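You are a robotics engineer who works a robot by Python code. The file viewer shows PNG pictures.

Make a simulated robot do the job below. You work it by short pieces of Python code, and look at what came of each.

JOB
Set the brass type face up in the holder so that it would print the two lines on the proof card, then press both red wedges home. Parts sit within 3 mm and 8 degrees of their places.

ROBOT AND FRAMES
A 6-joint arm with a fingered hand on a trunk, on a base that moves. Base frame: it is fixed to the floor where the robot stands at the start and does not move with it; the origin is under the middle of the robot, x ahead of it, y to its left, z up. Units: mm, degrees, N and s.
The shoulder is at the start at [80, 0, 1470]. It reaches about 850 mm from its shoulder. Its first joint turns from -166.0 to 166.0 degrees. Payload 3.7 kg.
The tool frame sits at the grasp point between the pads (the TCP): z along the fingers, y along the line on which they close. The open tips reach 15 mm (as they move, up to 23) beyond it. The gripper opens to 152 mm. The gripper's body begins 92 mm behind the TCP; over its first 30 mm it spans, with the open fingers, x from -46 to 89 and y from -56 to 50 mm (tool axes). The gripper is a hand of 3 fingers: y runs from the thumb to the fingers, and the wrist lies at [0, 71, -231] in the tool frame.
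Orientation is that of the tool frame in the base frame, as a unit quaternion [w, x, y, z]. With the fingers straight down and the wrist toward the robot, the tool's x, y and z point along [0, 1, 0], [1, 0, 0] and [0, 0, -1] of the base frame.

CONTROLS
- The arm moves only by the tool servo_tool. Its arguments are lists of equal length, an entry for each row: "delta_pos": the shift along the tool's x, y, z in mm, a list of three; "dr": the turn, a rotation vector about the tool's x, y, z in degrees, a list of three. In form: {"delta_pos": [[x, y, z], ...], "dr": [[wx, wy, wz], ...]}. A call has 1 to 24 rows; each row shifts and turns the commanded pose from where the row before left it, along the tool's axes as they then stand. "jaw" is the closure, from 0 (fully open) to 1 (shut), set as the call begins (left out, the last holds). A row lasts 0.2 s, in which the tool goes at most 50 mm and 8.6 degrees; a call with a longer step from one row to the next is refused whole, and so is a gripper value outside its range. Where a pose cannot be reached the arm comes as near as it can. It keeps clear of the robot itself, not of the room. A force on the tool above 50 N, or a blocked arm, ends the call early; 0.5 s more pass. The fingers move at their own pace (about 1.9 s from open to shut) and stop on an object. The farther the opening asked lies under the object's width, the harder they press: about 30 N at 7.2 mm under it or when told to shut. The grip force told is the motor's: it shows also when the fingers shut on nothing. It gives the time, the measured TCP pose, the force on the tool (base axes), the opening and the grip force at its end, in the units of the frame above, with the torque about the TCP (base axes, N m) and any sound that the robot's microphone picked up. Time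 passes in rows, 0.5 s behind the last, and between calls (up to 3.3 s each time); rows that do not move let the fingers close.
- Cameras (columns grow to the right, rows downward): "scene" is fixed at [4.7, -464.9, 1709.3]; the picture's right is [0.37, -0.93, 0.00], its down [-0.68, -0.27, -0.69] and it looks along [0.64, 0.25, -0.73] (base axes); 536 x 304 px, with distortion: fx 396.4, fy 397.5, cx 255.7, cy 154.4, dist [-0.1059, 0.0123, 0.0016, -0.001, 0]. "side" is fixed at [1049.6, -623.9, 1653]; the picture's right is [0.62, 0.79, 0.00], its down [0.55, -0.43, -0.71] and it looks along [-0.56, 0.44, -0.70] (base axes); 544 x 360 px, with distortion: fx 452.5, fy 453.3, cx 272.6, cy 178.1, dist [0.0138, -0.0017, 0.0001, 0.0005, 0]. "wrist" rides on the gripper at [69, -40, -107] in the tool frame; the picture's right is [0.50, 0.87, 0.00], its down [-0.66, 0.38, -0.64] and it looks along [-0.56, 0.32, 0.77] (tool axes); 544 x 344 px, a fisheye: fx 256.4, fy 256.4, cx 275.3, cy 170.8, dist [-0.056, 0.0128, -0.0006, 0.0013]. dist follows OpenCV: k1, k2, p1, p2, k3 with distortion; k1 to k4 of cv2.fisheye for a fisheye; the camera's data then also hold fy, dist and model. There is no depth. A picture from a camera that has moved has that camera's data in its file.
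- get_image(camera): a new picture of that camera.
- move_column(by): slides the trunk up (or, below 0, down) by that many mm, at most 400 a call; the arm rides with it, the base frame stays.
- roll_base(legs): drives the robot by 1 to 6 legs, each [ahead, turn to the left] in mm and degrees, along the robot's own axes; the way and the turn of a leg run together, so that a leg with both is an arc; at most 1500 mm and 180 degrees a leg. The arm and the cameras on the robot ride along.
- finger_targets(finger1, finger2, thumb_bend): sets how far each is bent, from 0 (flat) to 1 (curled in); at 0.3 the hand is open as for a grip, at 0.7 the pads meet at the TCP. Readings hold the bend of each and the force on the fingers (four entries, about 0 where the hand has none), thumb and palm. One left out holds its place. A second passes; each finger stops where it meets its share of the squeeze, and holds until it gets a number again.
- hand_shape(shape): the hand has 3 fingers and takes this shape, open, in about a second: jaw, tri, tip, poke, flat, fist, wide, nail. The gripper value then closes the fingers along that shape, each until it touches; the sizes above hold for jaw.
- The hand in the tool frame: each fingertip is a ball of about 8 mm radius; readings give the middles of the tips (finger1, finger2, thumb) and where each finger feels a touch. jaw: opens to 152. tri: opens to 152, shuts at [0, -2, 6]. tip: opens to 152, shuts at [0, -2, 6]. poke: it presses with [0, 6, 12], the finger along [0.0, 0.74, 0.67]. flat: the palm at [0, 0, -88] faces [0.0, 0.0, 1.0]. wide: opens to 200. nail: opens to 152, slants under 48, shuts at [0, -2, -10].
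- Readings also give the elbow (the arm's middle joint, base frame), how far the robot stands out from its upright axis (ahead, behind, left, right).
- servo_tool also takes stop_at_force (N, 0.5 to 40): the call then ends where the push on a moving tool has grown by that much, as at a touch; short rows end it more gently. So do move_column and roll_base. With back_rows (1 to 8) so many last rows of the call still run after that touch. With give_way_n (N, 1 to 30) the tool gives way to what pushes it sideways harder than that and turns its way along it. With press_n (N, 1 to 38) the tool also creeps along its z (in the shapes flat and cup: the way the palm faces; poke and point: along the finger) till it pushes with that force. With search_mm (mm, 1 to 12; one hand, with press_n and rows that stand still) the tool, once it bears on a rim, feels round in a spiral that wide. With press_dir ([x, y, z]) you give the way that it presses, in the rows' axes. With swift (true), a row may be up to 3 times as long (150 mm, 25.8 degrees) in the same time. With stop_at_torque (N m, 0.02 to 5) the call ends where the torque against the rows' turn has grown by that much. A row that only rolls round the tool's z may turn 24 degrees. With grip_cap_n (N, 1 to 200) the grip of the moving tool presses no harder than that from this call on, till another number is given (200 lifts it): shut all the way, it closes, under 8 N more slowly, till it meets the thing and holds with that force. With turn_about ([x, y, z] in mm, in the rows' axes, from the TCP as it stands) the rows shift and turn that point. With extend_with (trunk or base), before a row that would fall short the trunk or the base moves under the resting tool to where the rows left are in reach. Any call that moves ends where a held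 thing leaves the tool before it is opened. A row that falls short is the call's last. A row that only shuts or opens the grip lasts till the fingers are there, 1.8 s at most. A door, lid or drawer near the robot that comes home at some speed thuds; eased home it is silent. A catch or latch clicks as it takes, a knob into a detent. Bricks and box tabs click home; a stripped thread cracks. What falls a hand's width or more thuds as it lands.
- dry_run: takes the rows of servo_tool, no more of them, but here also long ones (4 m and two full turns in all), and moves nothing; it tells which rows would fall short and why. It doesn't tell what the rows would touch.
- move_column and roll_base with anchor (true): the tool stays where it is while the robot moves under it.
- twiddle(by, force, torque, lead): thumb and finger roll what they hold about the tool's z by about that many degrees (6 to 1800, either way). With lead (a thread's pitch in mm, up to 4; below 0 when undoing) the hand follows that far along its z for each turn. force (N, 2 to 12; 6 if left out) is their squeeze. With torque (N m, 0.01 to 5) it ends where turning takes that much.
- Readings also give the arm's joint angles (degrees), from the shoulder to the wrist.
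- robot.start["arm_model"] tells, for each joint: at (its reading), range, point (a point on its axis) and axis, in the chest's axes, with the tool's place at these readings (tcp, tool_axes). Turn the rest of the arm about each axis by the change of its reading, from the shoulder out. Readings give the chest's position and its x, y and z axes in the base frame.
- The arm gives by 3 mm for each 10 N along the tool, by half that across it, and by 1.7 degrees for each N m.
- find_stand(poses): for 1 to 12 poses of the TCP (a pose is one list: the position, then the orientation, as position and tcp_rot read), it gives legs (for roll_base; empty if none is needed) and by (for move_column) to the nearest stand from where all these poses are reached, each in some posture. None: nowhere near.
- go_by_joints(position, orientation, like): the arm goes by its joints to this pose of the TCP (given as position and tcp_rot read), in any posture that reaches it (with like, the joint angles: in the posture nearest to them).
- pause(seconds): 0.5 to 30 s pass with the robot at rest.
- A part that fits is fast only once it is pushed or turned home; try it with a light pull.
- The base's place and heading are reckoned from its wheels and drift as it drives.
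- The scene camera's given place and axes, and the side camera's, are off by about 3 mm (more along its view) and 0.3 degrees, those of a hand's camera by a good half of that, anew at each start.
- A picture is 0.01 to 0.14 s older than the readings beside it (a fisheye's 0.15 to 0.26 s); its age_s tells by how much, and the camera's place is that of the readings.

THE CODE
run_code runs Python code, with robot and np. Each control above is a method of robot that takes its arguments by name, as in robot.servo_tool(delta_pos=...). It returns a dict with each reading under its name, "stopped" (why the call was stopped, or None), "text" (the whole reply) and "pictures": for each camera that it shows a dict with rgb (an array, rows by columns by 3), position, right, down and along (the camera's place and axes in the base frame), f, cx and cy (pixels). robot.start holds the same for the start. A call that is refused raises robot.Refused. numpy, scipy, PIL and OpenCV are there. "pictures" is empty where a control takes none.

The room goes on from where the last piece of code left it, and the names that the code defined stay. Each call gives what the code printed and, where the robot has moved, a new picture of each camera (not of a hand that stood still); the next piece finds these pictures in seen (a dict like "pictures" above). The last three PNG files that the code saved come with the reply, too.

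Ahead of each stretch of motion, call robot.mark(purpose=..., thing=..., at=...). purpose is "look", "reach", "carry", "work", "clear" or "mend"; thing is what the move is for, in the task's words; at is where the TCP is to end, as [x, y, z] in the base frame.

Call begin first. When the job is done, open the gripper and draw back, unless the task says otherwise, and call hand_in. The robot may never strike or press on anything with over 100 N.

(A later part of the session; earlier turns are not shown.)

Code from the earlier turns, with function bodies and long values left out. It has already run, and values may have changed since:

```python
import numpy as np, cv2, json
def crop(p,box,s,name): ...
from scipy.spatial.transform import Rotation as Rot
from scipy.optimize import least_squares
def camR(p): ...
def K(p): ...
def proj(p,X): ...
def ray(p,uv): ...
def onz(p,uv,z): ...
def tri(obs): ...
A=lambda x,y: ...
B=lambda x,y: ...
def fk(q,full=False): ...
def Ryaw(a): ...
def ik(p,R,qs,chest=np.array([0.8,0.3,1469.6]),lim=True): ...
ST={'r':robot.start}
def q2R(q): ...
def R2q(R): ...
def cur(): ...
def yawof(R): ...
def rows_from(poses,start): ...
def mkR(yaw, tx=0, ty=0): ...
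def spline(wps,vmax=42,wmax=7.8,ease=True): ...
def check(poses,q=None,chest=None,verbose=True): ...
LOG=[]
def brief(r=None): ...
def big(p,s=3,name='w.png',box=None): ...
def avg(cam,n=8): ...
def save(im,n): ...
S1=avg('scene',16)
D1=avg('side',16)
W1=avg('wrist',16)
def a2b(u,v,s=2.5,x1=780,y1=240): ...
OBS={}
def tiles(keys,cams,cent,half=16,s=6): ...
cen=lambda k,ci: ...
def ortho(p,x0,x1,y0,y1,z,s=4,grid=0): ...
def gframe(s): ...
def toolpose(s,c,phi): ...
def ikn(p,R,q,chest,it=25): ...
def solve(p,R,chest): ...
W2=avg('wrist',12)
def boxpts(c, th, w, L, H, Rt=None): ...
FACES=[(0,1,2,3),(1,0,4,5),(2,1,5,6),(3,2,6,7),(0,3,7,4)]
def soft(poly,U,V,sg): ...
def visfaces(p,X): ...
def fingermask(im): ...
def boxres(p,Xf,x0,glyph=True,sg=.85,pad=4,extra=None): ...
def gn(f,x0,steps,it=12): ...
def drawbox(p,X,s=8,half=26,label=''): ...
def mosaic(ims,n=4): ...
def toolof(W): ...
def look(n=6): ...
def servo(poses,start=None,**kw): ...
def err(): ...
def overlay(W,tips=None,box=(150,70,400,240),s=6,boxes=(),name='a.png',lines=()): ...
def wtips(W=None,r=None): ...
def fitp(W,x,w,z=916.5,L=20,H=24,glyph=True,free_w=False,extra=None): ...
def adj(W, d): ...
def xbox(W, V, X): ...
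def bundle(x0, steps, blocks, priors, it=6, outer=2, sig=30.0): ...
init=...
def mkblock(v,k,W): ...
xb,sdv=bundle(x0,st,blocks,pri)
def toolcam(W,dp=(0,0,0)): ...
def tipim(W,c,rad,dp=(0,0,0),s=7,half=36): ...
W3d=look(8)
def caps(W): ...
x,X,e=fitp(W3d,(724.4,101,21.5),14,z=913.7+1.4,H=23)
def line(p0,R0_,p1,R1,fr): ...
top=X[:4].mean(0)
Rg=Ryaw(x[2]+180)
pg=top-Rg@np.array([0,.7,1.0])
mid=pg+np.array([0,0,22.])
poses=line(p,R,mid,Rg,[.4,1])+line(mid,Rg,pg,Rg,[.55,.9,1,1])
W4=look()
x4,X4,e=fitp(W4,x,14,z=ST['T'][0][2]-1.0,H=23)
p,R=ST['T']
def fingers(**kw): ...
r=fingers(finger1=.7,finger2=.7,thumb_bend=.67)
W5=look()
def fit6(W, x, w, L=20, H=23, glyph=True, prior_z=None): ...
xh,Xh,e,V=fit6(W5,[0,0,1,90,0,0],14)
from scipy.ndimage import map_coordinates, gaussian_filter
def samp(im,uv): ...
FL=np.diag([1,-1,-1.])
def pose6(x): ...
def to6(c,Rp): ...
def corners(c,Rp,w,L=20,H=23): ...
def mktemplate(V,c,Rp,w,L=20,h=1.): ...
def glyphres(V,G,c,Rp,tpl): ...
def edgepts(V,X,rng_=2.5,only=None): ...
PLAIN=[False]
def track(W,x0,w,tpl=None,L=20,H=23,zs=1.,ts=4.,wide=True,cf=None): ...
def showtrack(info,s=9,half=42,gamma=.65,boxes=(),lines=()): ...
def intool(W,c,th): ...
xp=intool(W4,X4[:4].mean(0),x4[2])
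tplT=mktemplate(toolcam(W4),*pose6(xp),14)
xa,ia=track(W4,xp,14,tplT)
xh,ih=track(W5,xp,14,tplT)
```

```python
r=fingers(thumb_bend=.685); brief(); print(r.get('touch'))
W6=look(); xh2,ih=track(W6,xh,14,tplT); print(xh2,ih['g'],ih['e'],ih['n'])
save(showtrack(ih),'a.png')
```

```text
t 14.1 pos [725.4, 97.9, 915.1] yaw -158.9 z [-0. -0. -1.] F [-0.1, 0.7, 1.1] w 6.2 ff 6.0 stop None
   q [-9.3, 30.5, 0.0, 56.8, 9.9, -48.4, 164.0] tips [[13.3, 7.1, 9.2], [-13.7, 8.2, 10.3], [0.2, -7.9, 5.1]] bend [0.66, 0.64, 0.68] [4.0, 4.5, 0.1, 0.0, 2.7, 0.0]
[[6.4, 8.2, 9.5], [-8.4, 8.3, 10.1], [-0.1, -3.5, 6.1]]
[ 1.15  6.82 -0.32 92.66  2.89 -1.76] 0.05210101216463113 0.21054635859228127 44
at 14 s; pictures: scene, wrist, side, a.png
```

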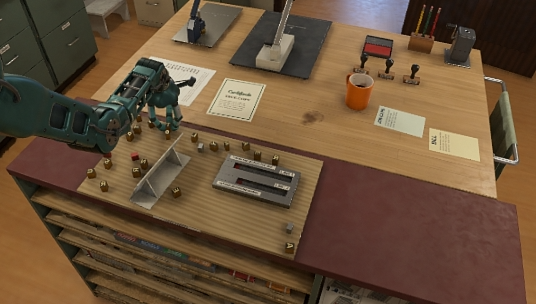

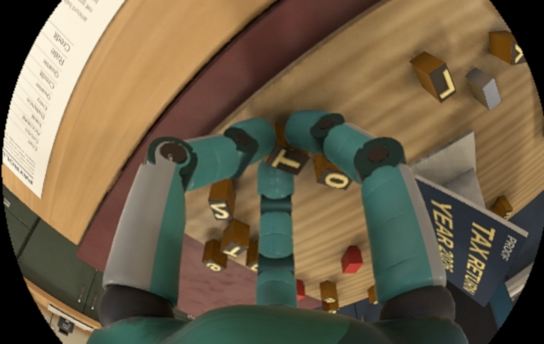

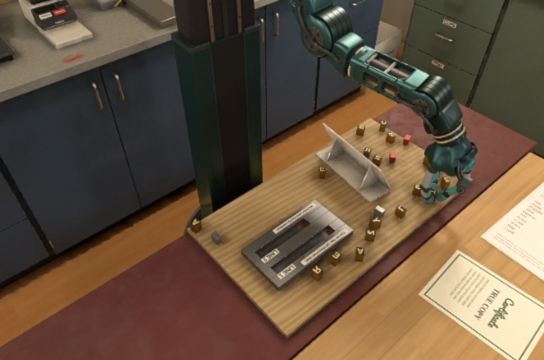

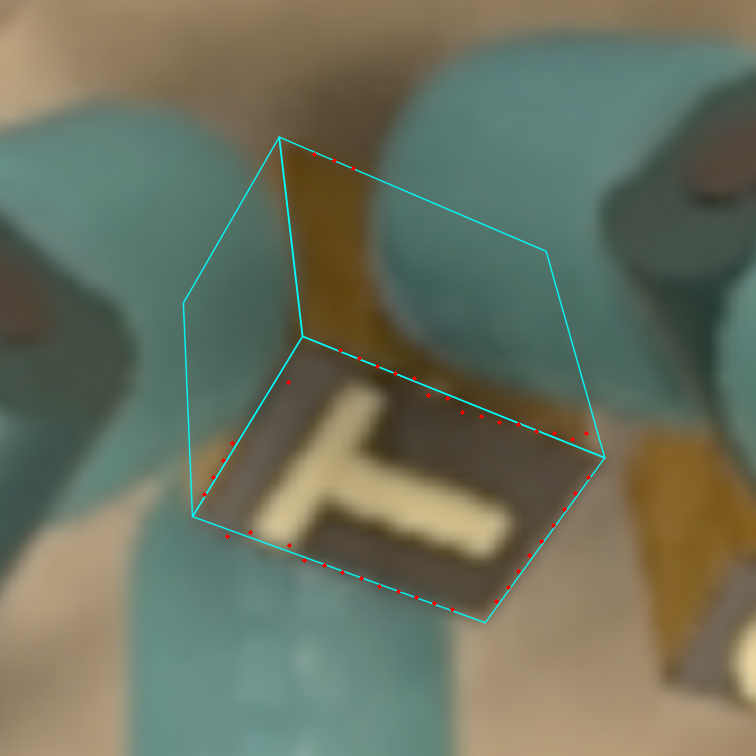

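```python
p,R=ST['T']; y0=yawof(R)
up=[(p+[0,0,h],R) for h in (4,14)]
poses=up+spline([(*(p+[0,0,14]),y0),(722,75,958,y0-2),(690,-120,968,-168),(662,-303,952,-179.5)],vmax=44)
print(len(poses),check(poses,verbose=False)[-1])
robot.mark(purpose='carry',thing='brass type T',at=[662,-305,918])
r=servo(poses+[poses[-1]]); brief(); print(r.get('touch'))
W7=look(8); err(); xh3,ih=track(W7,xh2,14,tplT); print(xh3,ih['g'],ih['e'],ih['n'])
save(showtrack(ih),'a.png'); big(W7)
```

```text
13 [ 38.06  36.48   0.    53.69  27.56 -59.99 133.97]
t 17.4 pos [662.7, -304.6, 955.3] yaw -179.5 z [ 0. -0. -1.] F [-0.1, 0.1, -0.6] w 8.5 ff 4.6 stop None
   q [38.2, 36.4, 0.0, 54.6, 27.3, -60.6, 134.3] tips [[13.3, 7.1, 9.2], [-13.7, 8.2, 10.3], [0.1, -12.2, 6.7]] bend [0.66, 0.64, 0.68] [4.3, 4.3, 0.0, 0.1, 0.0, 0.1]
[[6.0, 8.3, 8.7], [-8.0, 8.2, 10.2], None]
tool [ 661.07 -302.71  954.19] yaw -179.57 off cmd [-0.93  0.29  2.19] [-0.01 -0.15 -0.07]
[ 1.85  6.84 -1.23 94.99  3.48 -1.17] 0.09304481608348746 0.2935698175642876 37
at 17 s; pictures: scene, wrist, side, a.png, w.png
```

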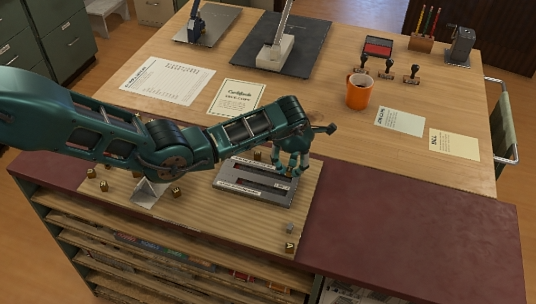

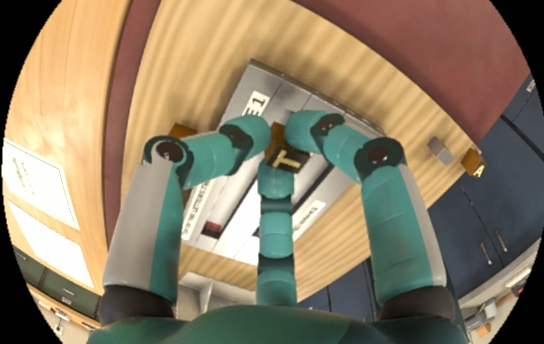

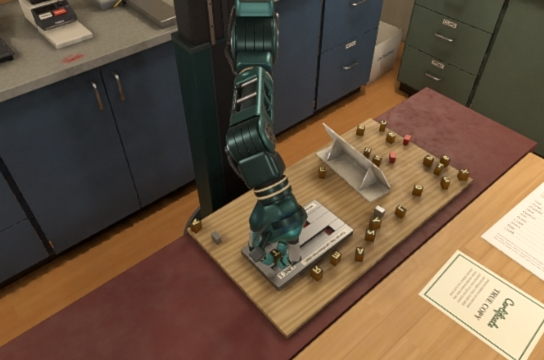

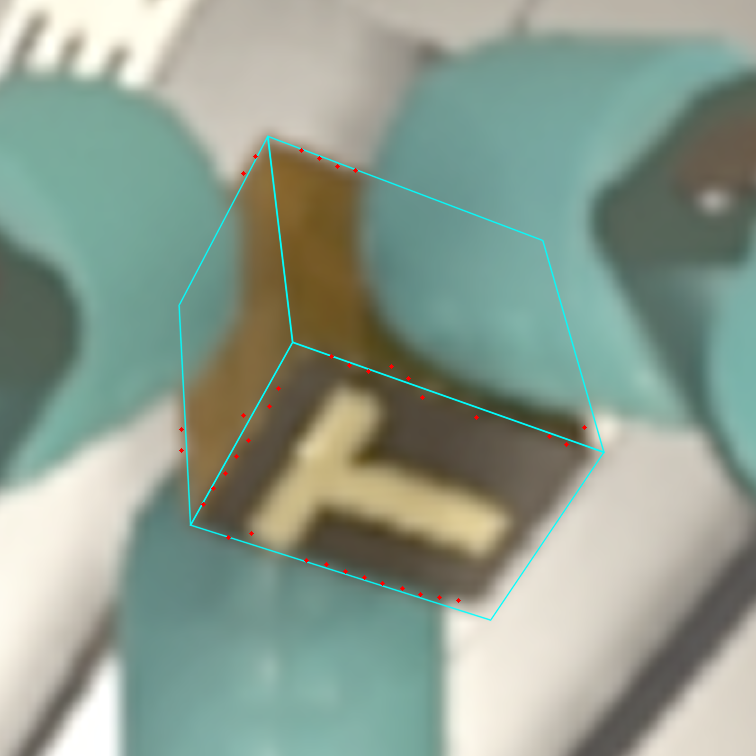

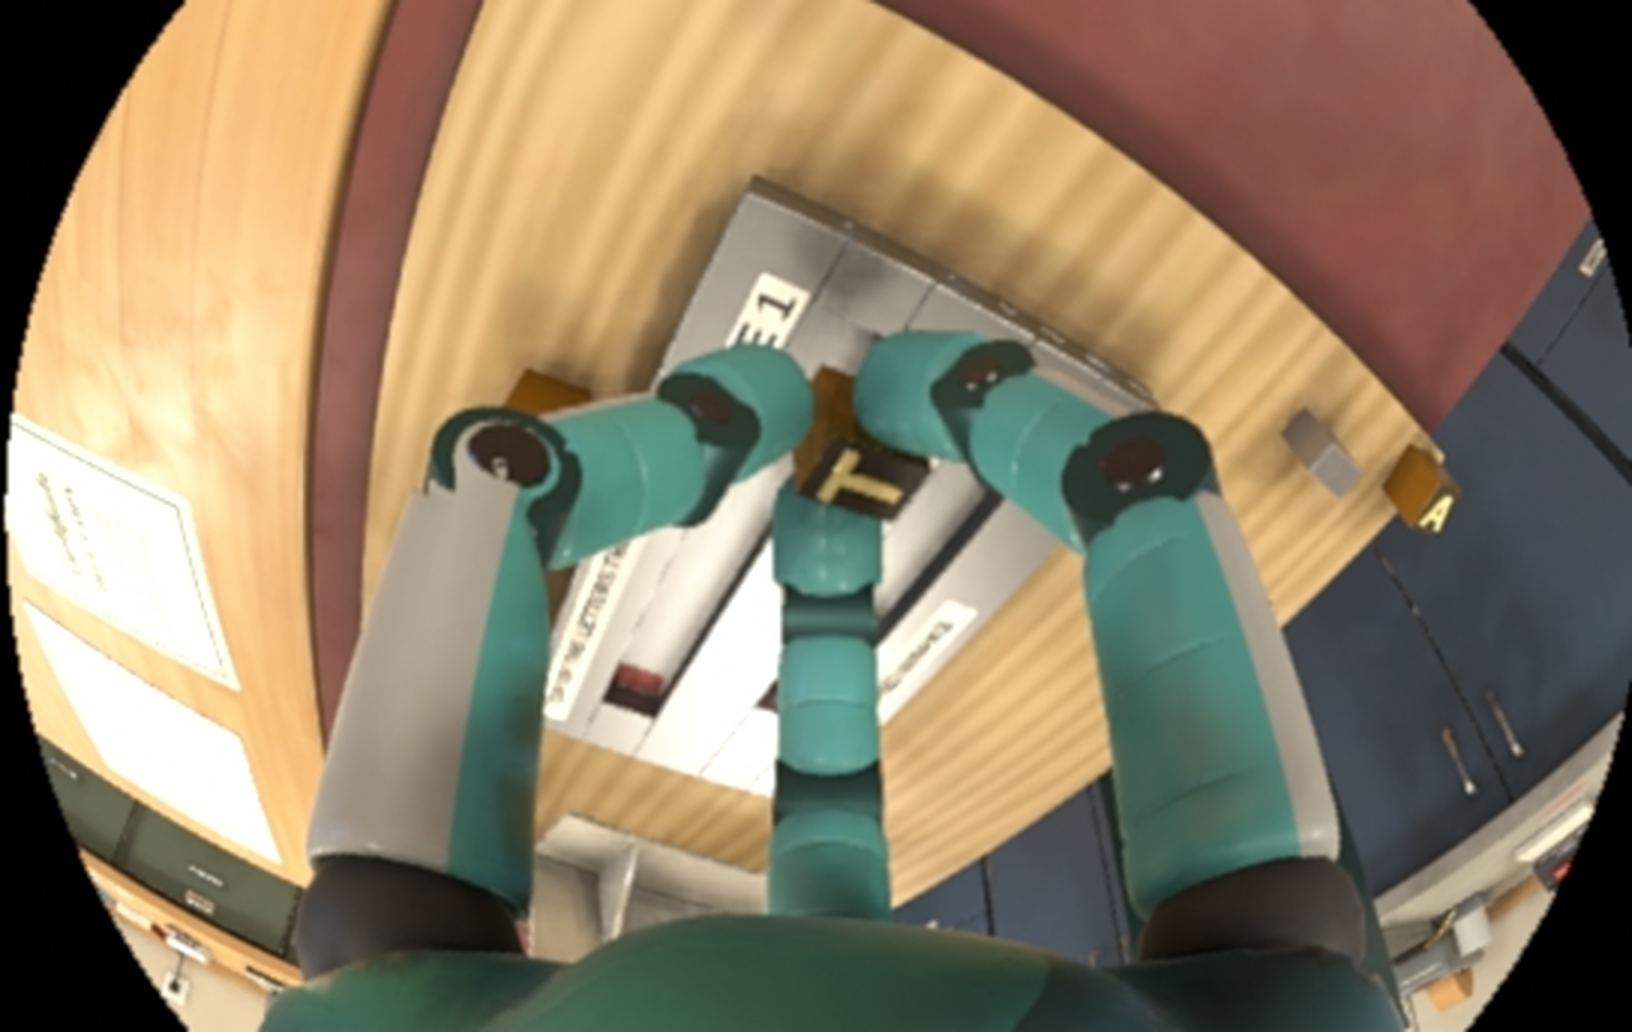

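```python
W7=avg('wrist',16)
def gam(W,g):
    V=dict(W); V['rgb']=(255*(W['rgb']/255.)**g).astype(np.uint8); return V
save(ortho(gam(W7,1.5),555,705,-345,-105,904,6.5,10),'a.png')
big(gam(W7,1.3),7,'b.png',(175,50,395,275))
```

```text
at 17 s; pictures: a.png, b.png
```

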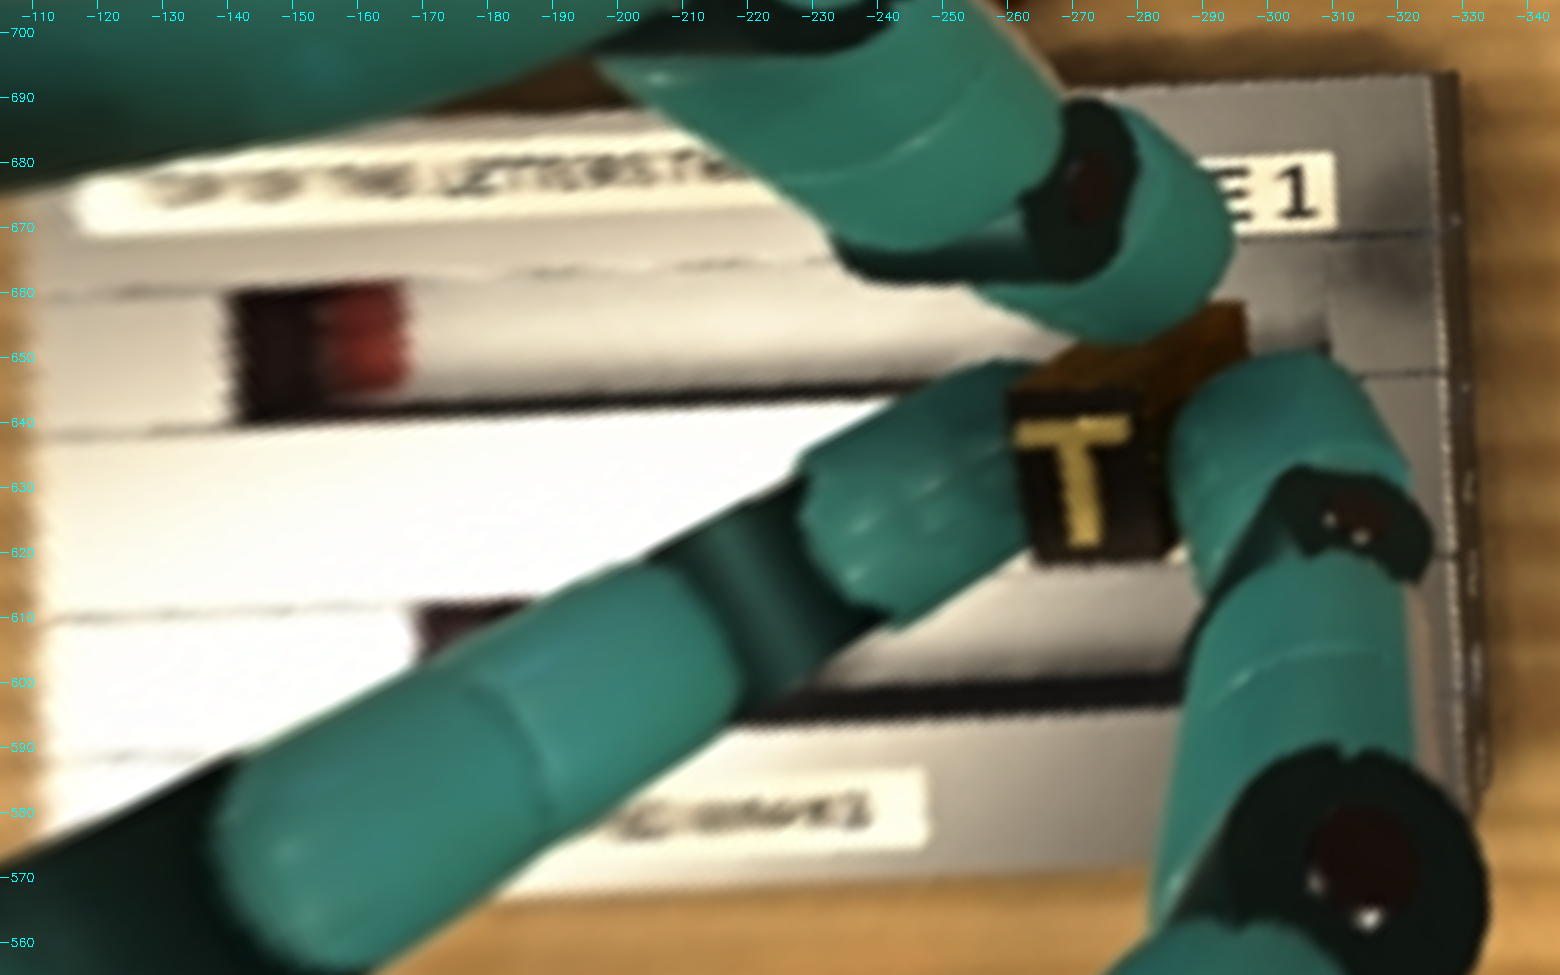

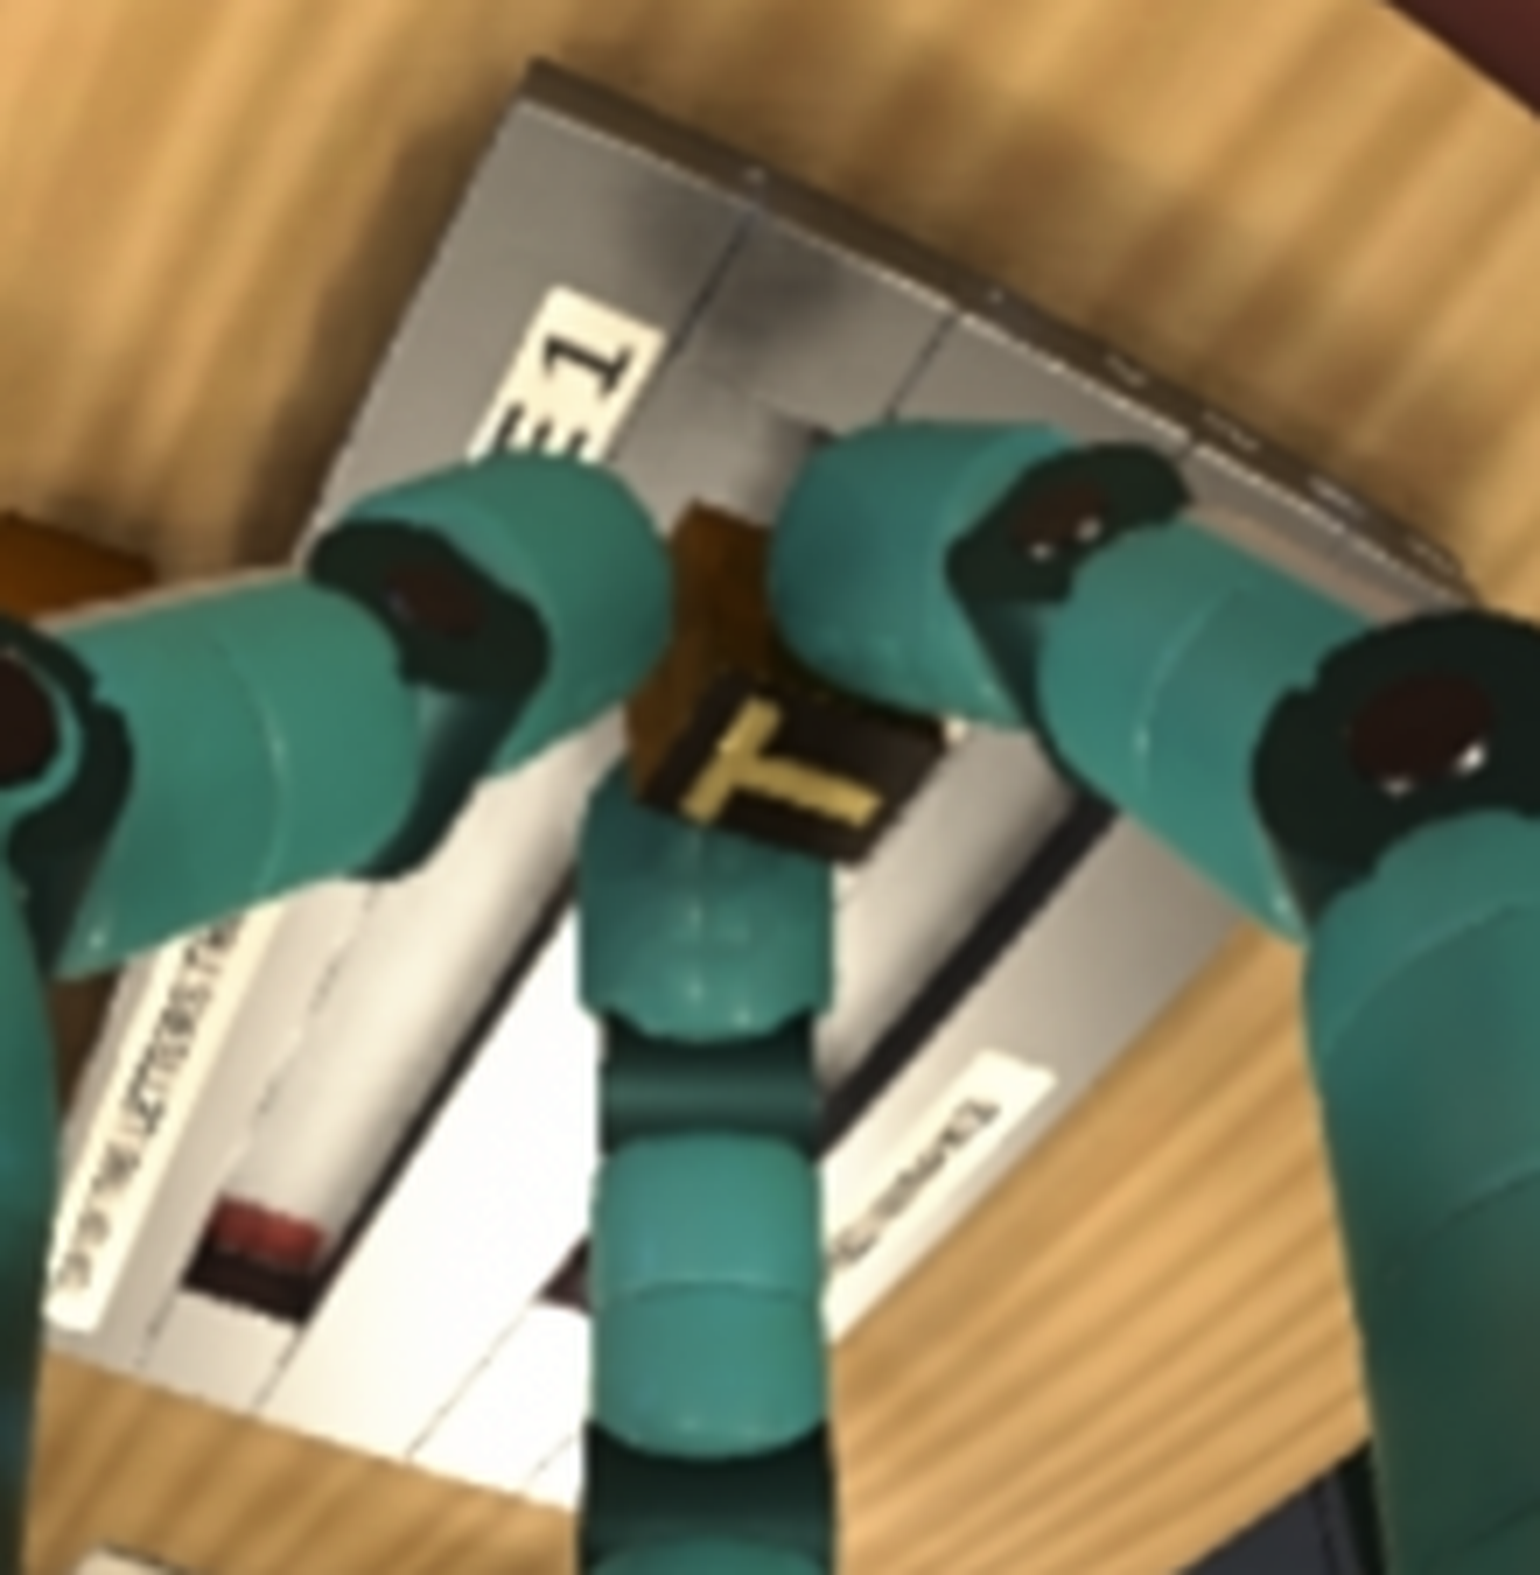

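```python
HM=dict(x=659.5,y=-309.5,z=907.,t=3.,sw=21.,pitch=48.,rail=24.,a0=-16.5,a1=193.,L1=164.,L2=135.,hh=14.,hd=11.,
        l1a=-1.,l1b=40.,l1c=11.,l1d=22.5,l2a=58.,l2b=183.,l2c=12.5,l2d=24.5,l3a=61.,l3b=183.,l3c=-77.,l3d=-65.,l4a=-1.,l4b=40.,l4c=-37.,l4d=-25.5)
def hw(h,a,b,z=0):
    t=np.radians(h['t']); a=np.asarray(a,float); b=np.asarray(b,float)
    return np.stack([h['x']+b*np.cos(t)-a*np.sin(t),h['y']+b*np.sin(t)+a*np.cos(t),h['z']+z+0*a],-1)
def hsegs(h):
    s=h['sw']/2; p=h['pitch']; bf=s+h['rail']; bn=-p-s-h['rail']; a0,a1=h['a0'],h['a1']; S={}
    # name: (start, end, kind); the side of an edge's normal is free
    S['far']=((a0,bf,0),(a1,bf,0),'step'); S['near']=((a0,bn,0),(a1,bn,0),'step'); S['end']=((a1,bn,0),(a1,bf,0),'step'); S['start']=((a0,bn,0),(a0,bf,0),'step')
    S['startlow']=((a0,bn,-h['hh']),(a0,bf,-h['hh']),'step'); S['farlow']=((a0,bf,-h['hh']),(a1,bf,-h['hh']),'step'); S['nearlow']=((a0,bn,-h['hh']),(a1,bn,-h['hh']),'step'); S['endlow']=((a1,bn,-h['hh']),(a1,bf,-h['hh']),'step')
    for k,(c,L) in {'1':(0,h['L1']),'2':(-p,h['L2'])}.items():
        for nm,b in (('f',c+s),('n',c-s)):
            S['seamS'+k+nm]=((a0,b,0),(0,b,0),'dark'); S['seamE'+k+nm]=((L,b,0),(a1,b,0),'dark')
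            S['wall'+k+nm]=((0,b,0),(L-14,b,0),'step'); S['floor'+k+nm]=((0,b,-h['hd']),(L-14,b,-h['hd']),'step')
        S['slotend'+k]=((L,c-s,0),(L,c+s,0),'step'); S['slotstart'+k]=((0,c-s,0),(0,c+s,0),'step')
    for l in ('l1','l2','l3','l4'):
        a,b,c,d=[h[l+e] for e in 'abcd']
        S[l+'a']=((a,c,.2),(a,d,.2),'step');S[l+'b']=((b,c,.2),(b,d,.2),'step');S[l+'c']=((a,c,.2),(b,c,.2),'step');S[l+'d']=((a,d,.2),(b,d,.2),'step')
    return {k:(hw(h,*v[0]),hw(h,*v[1]),v[2]) for k,v in S.items()}
def hvisible(h,C):
    t=np.radians(h['t']); d=C-np.array([h['x'],h['y'],h['z']]); a=-d[0]*np.sin(t)+d[1]*np.cos(t); b=d[0]*np.cos(t)+d[1]*np.sin(t); hz=d[2]; no=set()
    m=.12*hz
    if a>h['a0']-m: no.add('startlow')
    if a<h['a1']+m: no.add('endlow')
    if b<35+m: no.add('farlow')
    if b>-83-m: no.add('nearlow')
    for k,c in (('1',0),('2',-h['pitch'])):
        if b<c-10+m: no|={'wall'+k+'n','floor'+k+'n'}
        if b>c+10-m: no|={'wall'+k+'f','floor'+k+'f'}
        if a>h['L'+k]-m: no.add('slotend'+k)
        if a<m: no.add('slotstart'+k)
    return no
def hmeasure(V,h,rg,occ=None,skip=()):
    im=V['rgb'].astype(float); G=np.sqrt(im+4); Hh,Ww=im.shape[:2]; out=[]; no=hvisible(h,V['position'])|set(skip)
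    bad=(im[...,1]>im[...,0]+6)&(im[...,1]<200)
    if occ is not None: bad|=occ
    bad=cv2.dilate(bad.astype(np.uint8),np.ones((7,7)))>0
    ts=np.arange(-rg-1,rg+1.01,.25)
    for k,(A_,B_,kind) in hsegs(h).items():
        if k in no: continue
        uv=proj(V,[A_,B_]); l=np.hypot(*(uv[1]-uv[0]))
        if l<7: continue
        n_=max(2,int(l/4)); mg=min(.3,3/l)
        for s in np.linspace(mg,1-mg,n_):
            u2=proj(V,[A_+(B_-A_)*s,A_+(B_-A_)*(s+.01)]); u=u2[0]; d=u2[1]-u2[0]; d/=np.hypot(*d); n=np.array([-d[1],d[0]])
            if not(6<u[0]<Ww-7 and 6<u[1]<Hh-7) or bad[int(round(u[1])),int(round(u[0]))]: continue
            C=np.mean([samp(G,u+q*d+ts[:,None]*n) for q in(-1.5,-.5,.5,1.5)],0); tt=ts[4:-4]
            if kind=='step': g=np.linalg.norm(C[6:-2]-C[2:-6],axis=1); thr=.45
            else: Y=C.mean(1); g=(Y[8:]+Y[:-8])/2-Y[4:-4]; thr=.07
            i=int(np.argmax(g/(1+(tt/(rg*1.2))**2)))
            while 0<i<len(g)-1 and max(g[i-1],g[i+1])>g[i]: i+=1 if g[i+1]>g[i-1] else -1
            if i in(0,len(g)-1) or g[i]<thr: continue
            off=tt[i]+.125*(g[i-1]-g[i+1])/(g[i-1]-2*g[i]+g[i+1]-1e-9); out.append((k,s,n,u+off*n))
    return out
def hres(V,h,M,sg=.35):
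    S=hsegs(h); X=np.array([S[m[0]][0]+(S[m[0]][1]-S[m[0]][0])*m[1] for m in M])
    d=((proj(V,X)-np.array([m[3] for m in M]))*np.array([m[2] for m in M])).sum(1)/sg
    return np.sign(d)*np.sqrt(2*np.log1p(d*d/2))
def hdraw(V,h,M,s=6,name=None,boxes=()):
    S=hsegs(h); uv=proj(V,np.array([v[i] for v in S.values() for i in(0,1)])); x0,y0=np.maximum(uv.min(0)-8,0); x1,y1=np.minimum(uv.max(0)+8,V['rgb'].shape[1::-1])
    Mx=np.array([[s,0,-s*x0],[0,s,-s*y0]]); T=lambda uv:uv@Mx[:,:2].T+Mx[:,2]; im=cv2.warpAffine(V['rgb'],Mx,(int((x1-x0)*s),int((y1-y0)*s)),flags=cv2.INTER_CUBIC); no=hvisible(h,V['position'])
    for k,(A_,B_,kind) in S.items():
        if k in no: continue
        cv2.polylines(im,[np.round(T(proj(V,A_+(B_-A_)*np.linspace(0,1,20)[:,None]))*16).astype(np.int32)],False,(0,160,255),1,cv2.LINE_AA,4)
    for X in boxes:
        for f in visfaces(V,X): cv2.polylines(im,[np.round(T(proj(V,X[list(f)]))*16).astype(np.int32)],True,(255,0,255),1,cv2.LINE_AA,4)
    for m in M: cv2.circle(im,tuple(np.round(T(m[3])).astype(int)),2,(255,0,0),-1)
    if name: save(im,name)
    return im
# fixed cameras into the hand camera's frame, by the letters
def calfixed(C,ci):
    kk=[k for k in init if k in OBS]; X=np.array([[xb[k+'.x'],xb[k+'.y'],xb['z']+1] for k in kk]); U=np.array([OBS[k][ci][1] for k in kk])
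    s=least_squares(lambda d:np.r_[(proj(adj(C,d),X)-U).ravel()/.35,d[:3]/4,d[3:]/.3],np.zeros(6)); print(s.x,np.abs(s.fun[:-6]).mean()*.35); return adj(C,s.x)
Dc=calfixed(D1,0); Sc=calfixed(S1,1); W1c=adj(W1,[xb[f'v1.{i}'] for i in range(6)])
hdraw(W7,HM,hmeasure(W7,HM,3),6,'a.png'); hdraw(Dc,HM,hmeasure(Dc,HM,2),10,'b.png'); hdraw(Sc,HM,hmeasure(Sc,HM,2),10,'c.png')
```

```text
[ 3.68 -7.91  5.51  0.08 -0.04 -0.25] 0.16129593506653186
[-11.3   -9.08   6.73  -0.1   -0.12   0.05] 0.21808034898087833
at 17 s; pictures: a.png, b.png, c.png
```

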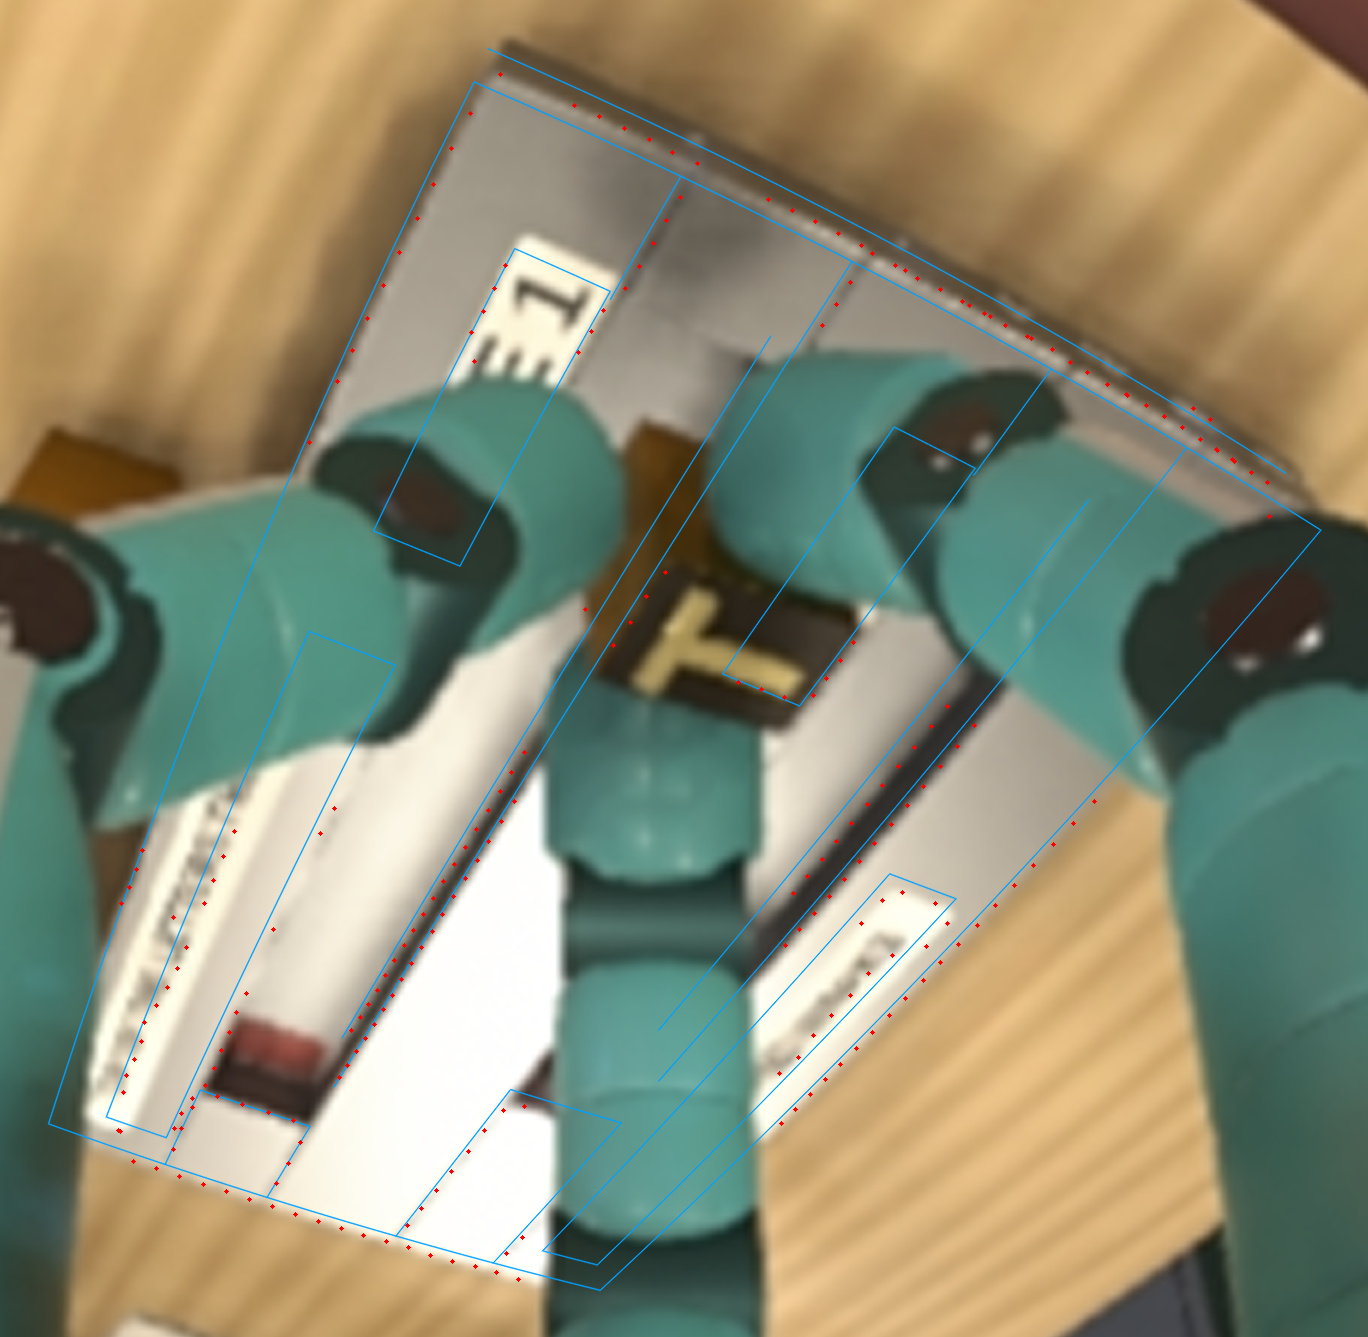

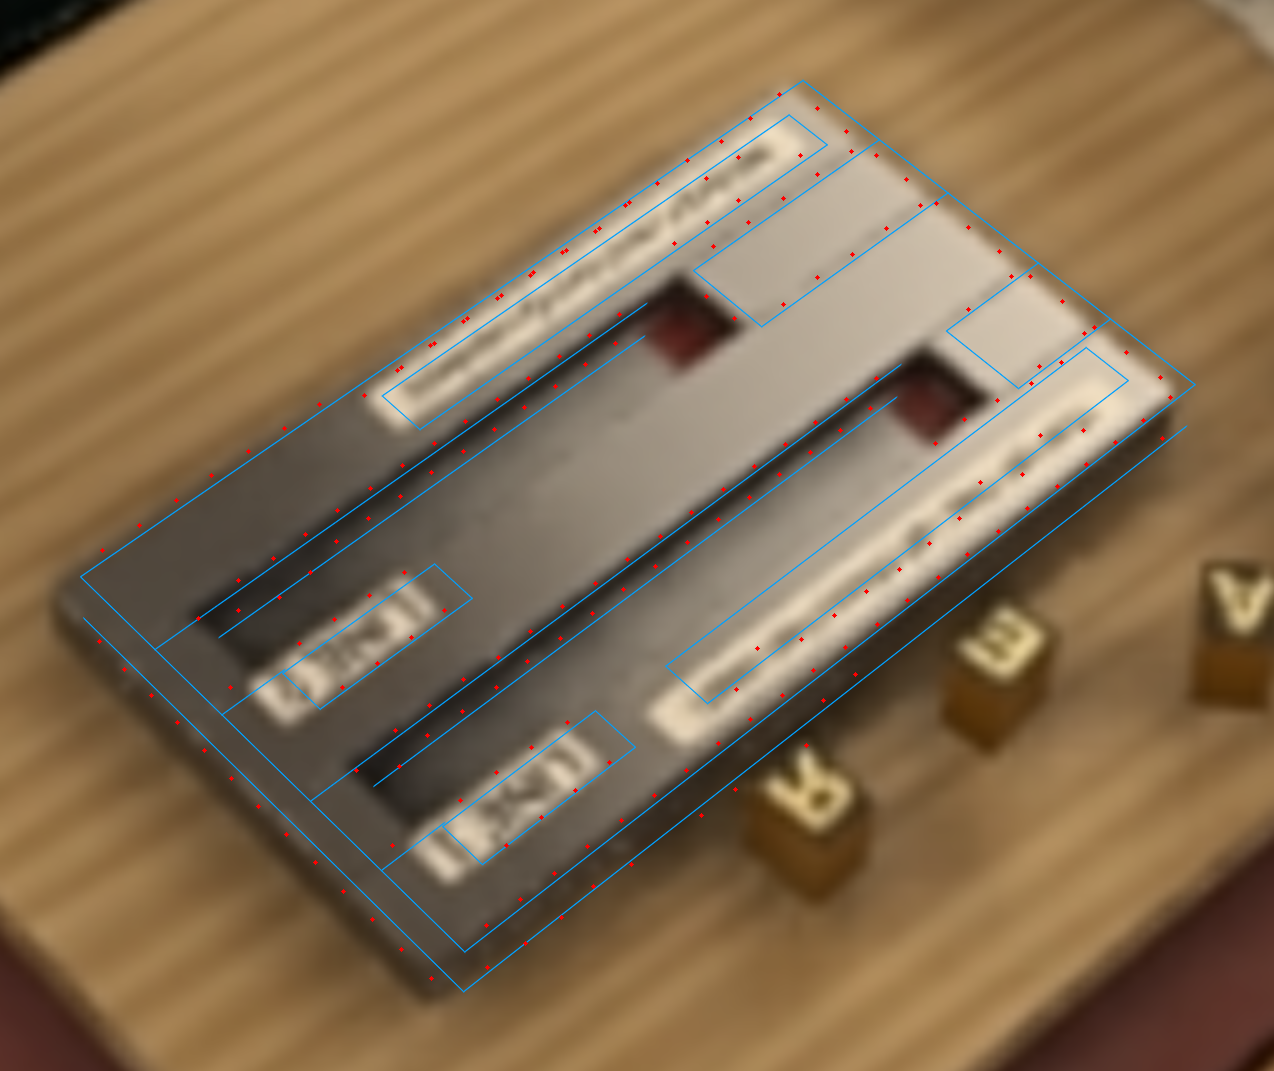

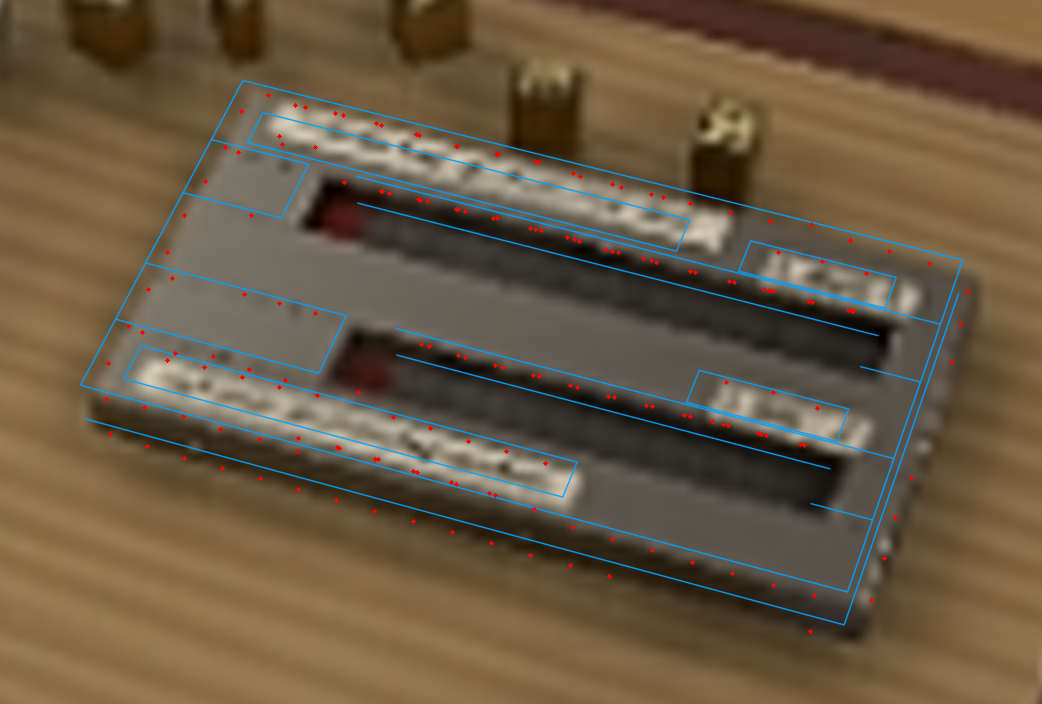

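```python
WID={'T':14,'A':15.5,'X':16,'sp':11.5,'R':15.5,'E':14,'U':15,'N':15,'Y':15.5,'2':11.5,'0':11.5,'6':11.5,'L':12.5,'P':14,'5':11.5}
wid=lambda k:WID['sp' if k.startswith('sp') else k[0]]
PP={k:[xb[k+'.x'],xb[k+'.y'],xb[k+'.t']] for k in init}
for k,th in {'Tb':103,'sp1':8,'2a':-140,'Aa':-42,'Ea':95,'Ra':3,'Eb':-35,'sp2':0,'Ab':-72}.items():
    X=np.mean([onz(C,OBS[k][i][1],914.7) for i,C in enumerate((Dc,Sc))],0); PP[k]=[X[0],X[1],th]
WV={'1':W1,'2':W2,'3':W3d,'4':W4,'7':W7}
usew={'1':['L','Y','P','N','5','Rc','U','Rb','sp1','2a'],'2':['X','2b','Ta','6','L','0','P','N','5','Rc','sp1'],'3':['Ta','6','L','Y','sp1'],'4':['Ta','0','2b','L','Y','sp1'],'7':['sp2','Ab']}
zv={'1':912,'2':914,'3':915.1,'4':913.2,'7':917}
sh={'1':(1.7,-.4),'2':(-1.6,.5),'3':(0,.3),'4':(2,-1.3),'7':(0,6)}
PO=[]; ims=[]
for v,kk in usew.items():
    for k in kk:
        sp=k.startswith('sp'); x=np.array(PP[k])+[*sh[v],0]
        if sp or k in('Ab','2a'):
            W=WV[v]; X0={('7','sp2'):(1335/3,468/3),('7','Ab'):(1441/3,510/3)}.get((v,k))
            if X0 is not None: x[:2]=onz(W,X0,zv[v]-(2 if sp else 0))[:2]
        xx,X,e=fitp(WV[v],x,wid(k),z=zv[v]-(2 if sp else 0),H=21 if sp else 23,glyph=not sp); PO.append((v,k,proj(WV[v],X[:4].mean(0))[0],xx[2])); ims.append(drawbox(WV[v],X,s=4,half=24,label=k+'/'+v))
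save(mosaic(ims,8),'a.png'); print([(v,k,round(t)) for v,k,u,t in PO])
```

```text
[('1', 'L', 3), ('1', 'Y', 74), ('1', 'P', 4), ('1', 'N', 20), ('1', '5', 5), ('1', 'Rc', 35), ('1', 'U', 121), ('1', 'Rb', 115), ('1', 'sp1', 10), ('1', '2a', -127), ('2', 'X', 51), ('2', '2b', 148), ('2', 'Ta', 22), ('2', '6', -6), ('2', 'L', 1), ('2', '0', 32), ('2', 'P', 3), ('2', 'N', 19), ('2', '5', 5), ('2', 'Rc', 31), ('2', 'sp1', 11), ('3', 'Ta', 21), ('3', '6', -6), ('3', 'L', 3), ('3', 'Y', 72), ('3', 'sp1', 8), ('4', 'Ta', 22), ('4', '0', 32), ('4', '2b', 147), ('4', 'L', 4), ('4', 'Y', 60), ('4', 'sp1', 9), ('7', 'sp2', 2), ('7', 'Ab', -76)]
at 17 s; pictures: a.png
```

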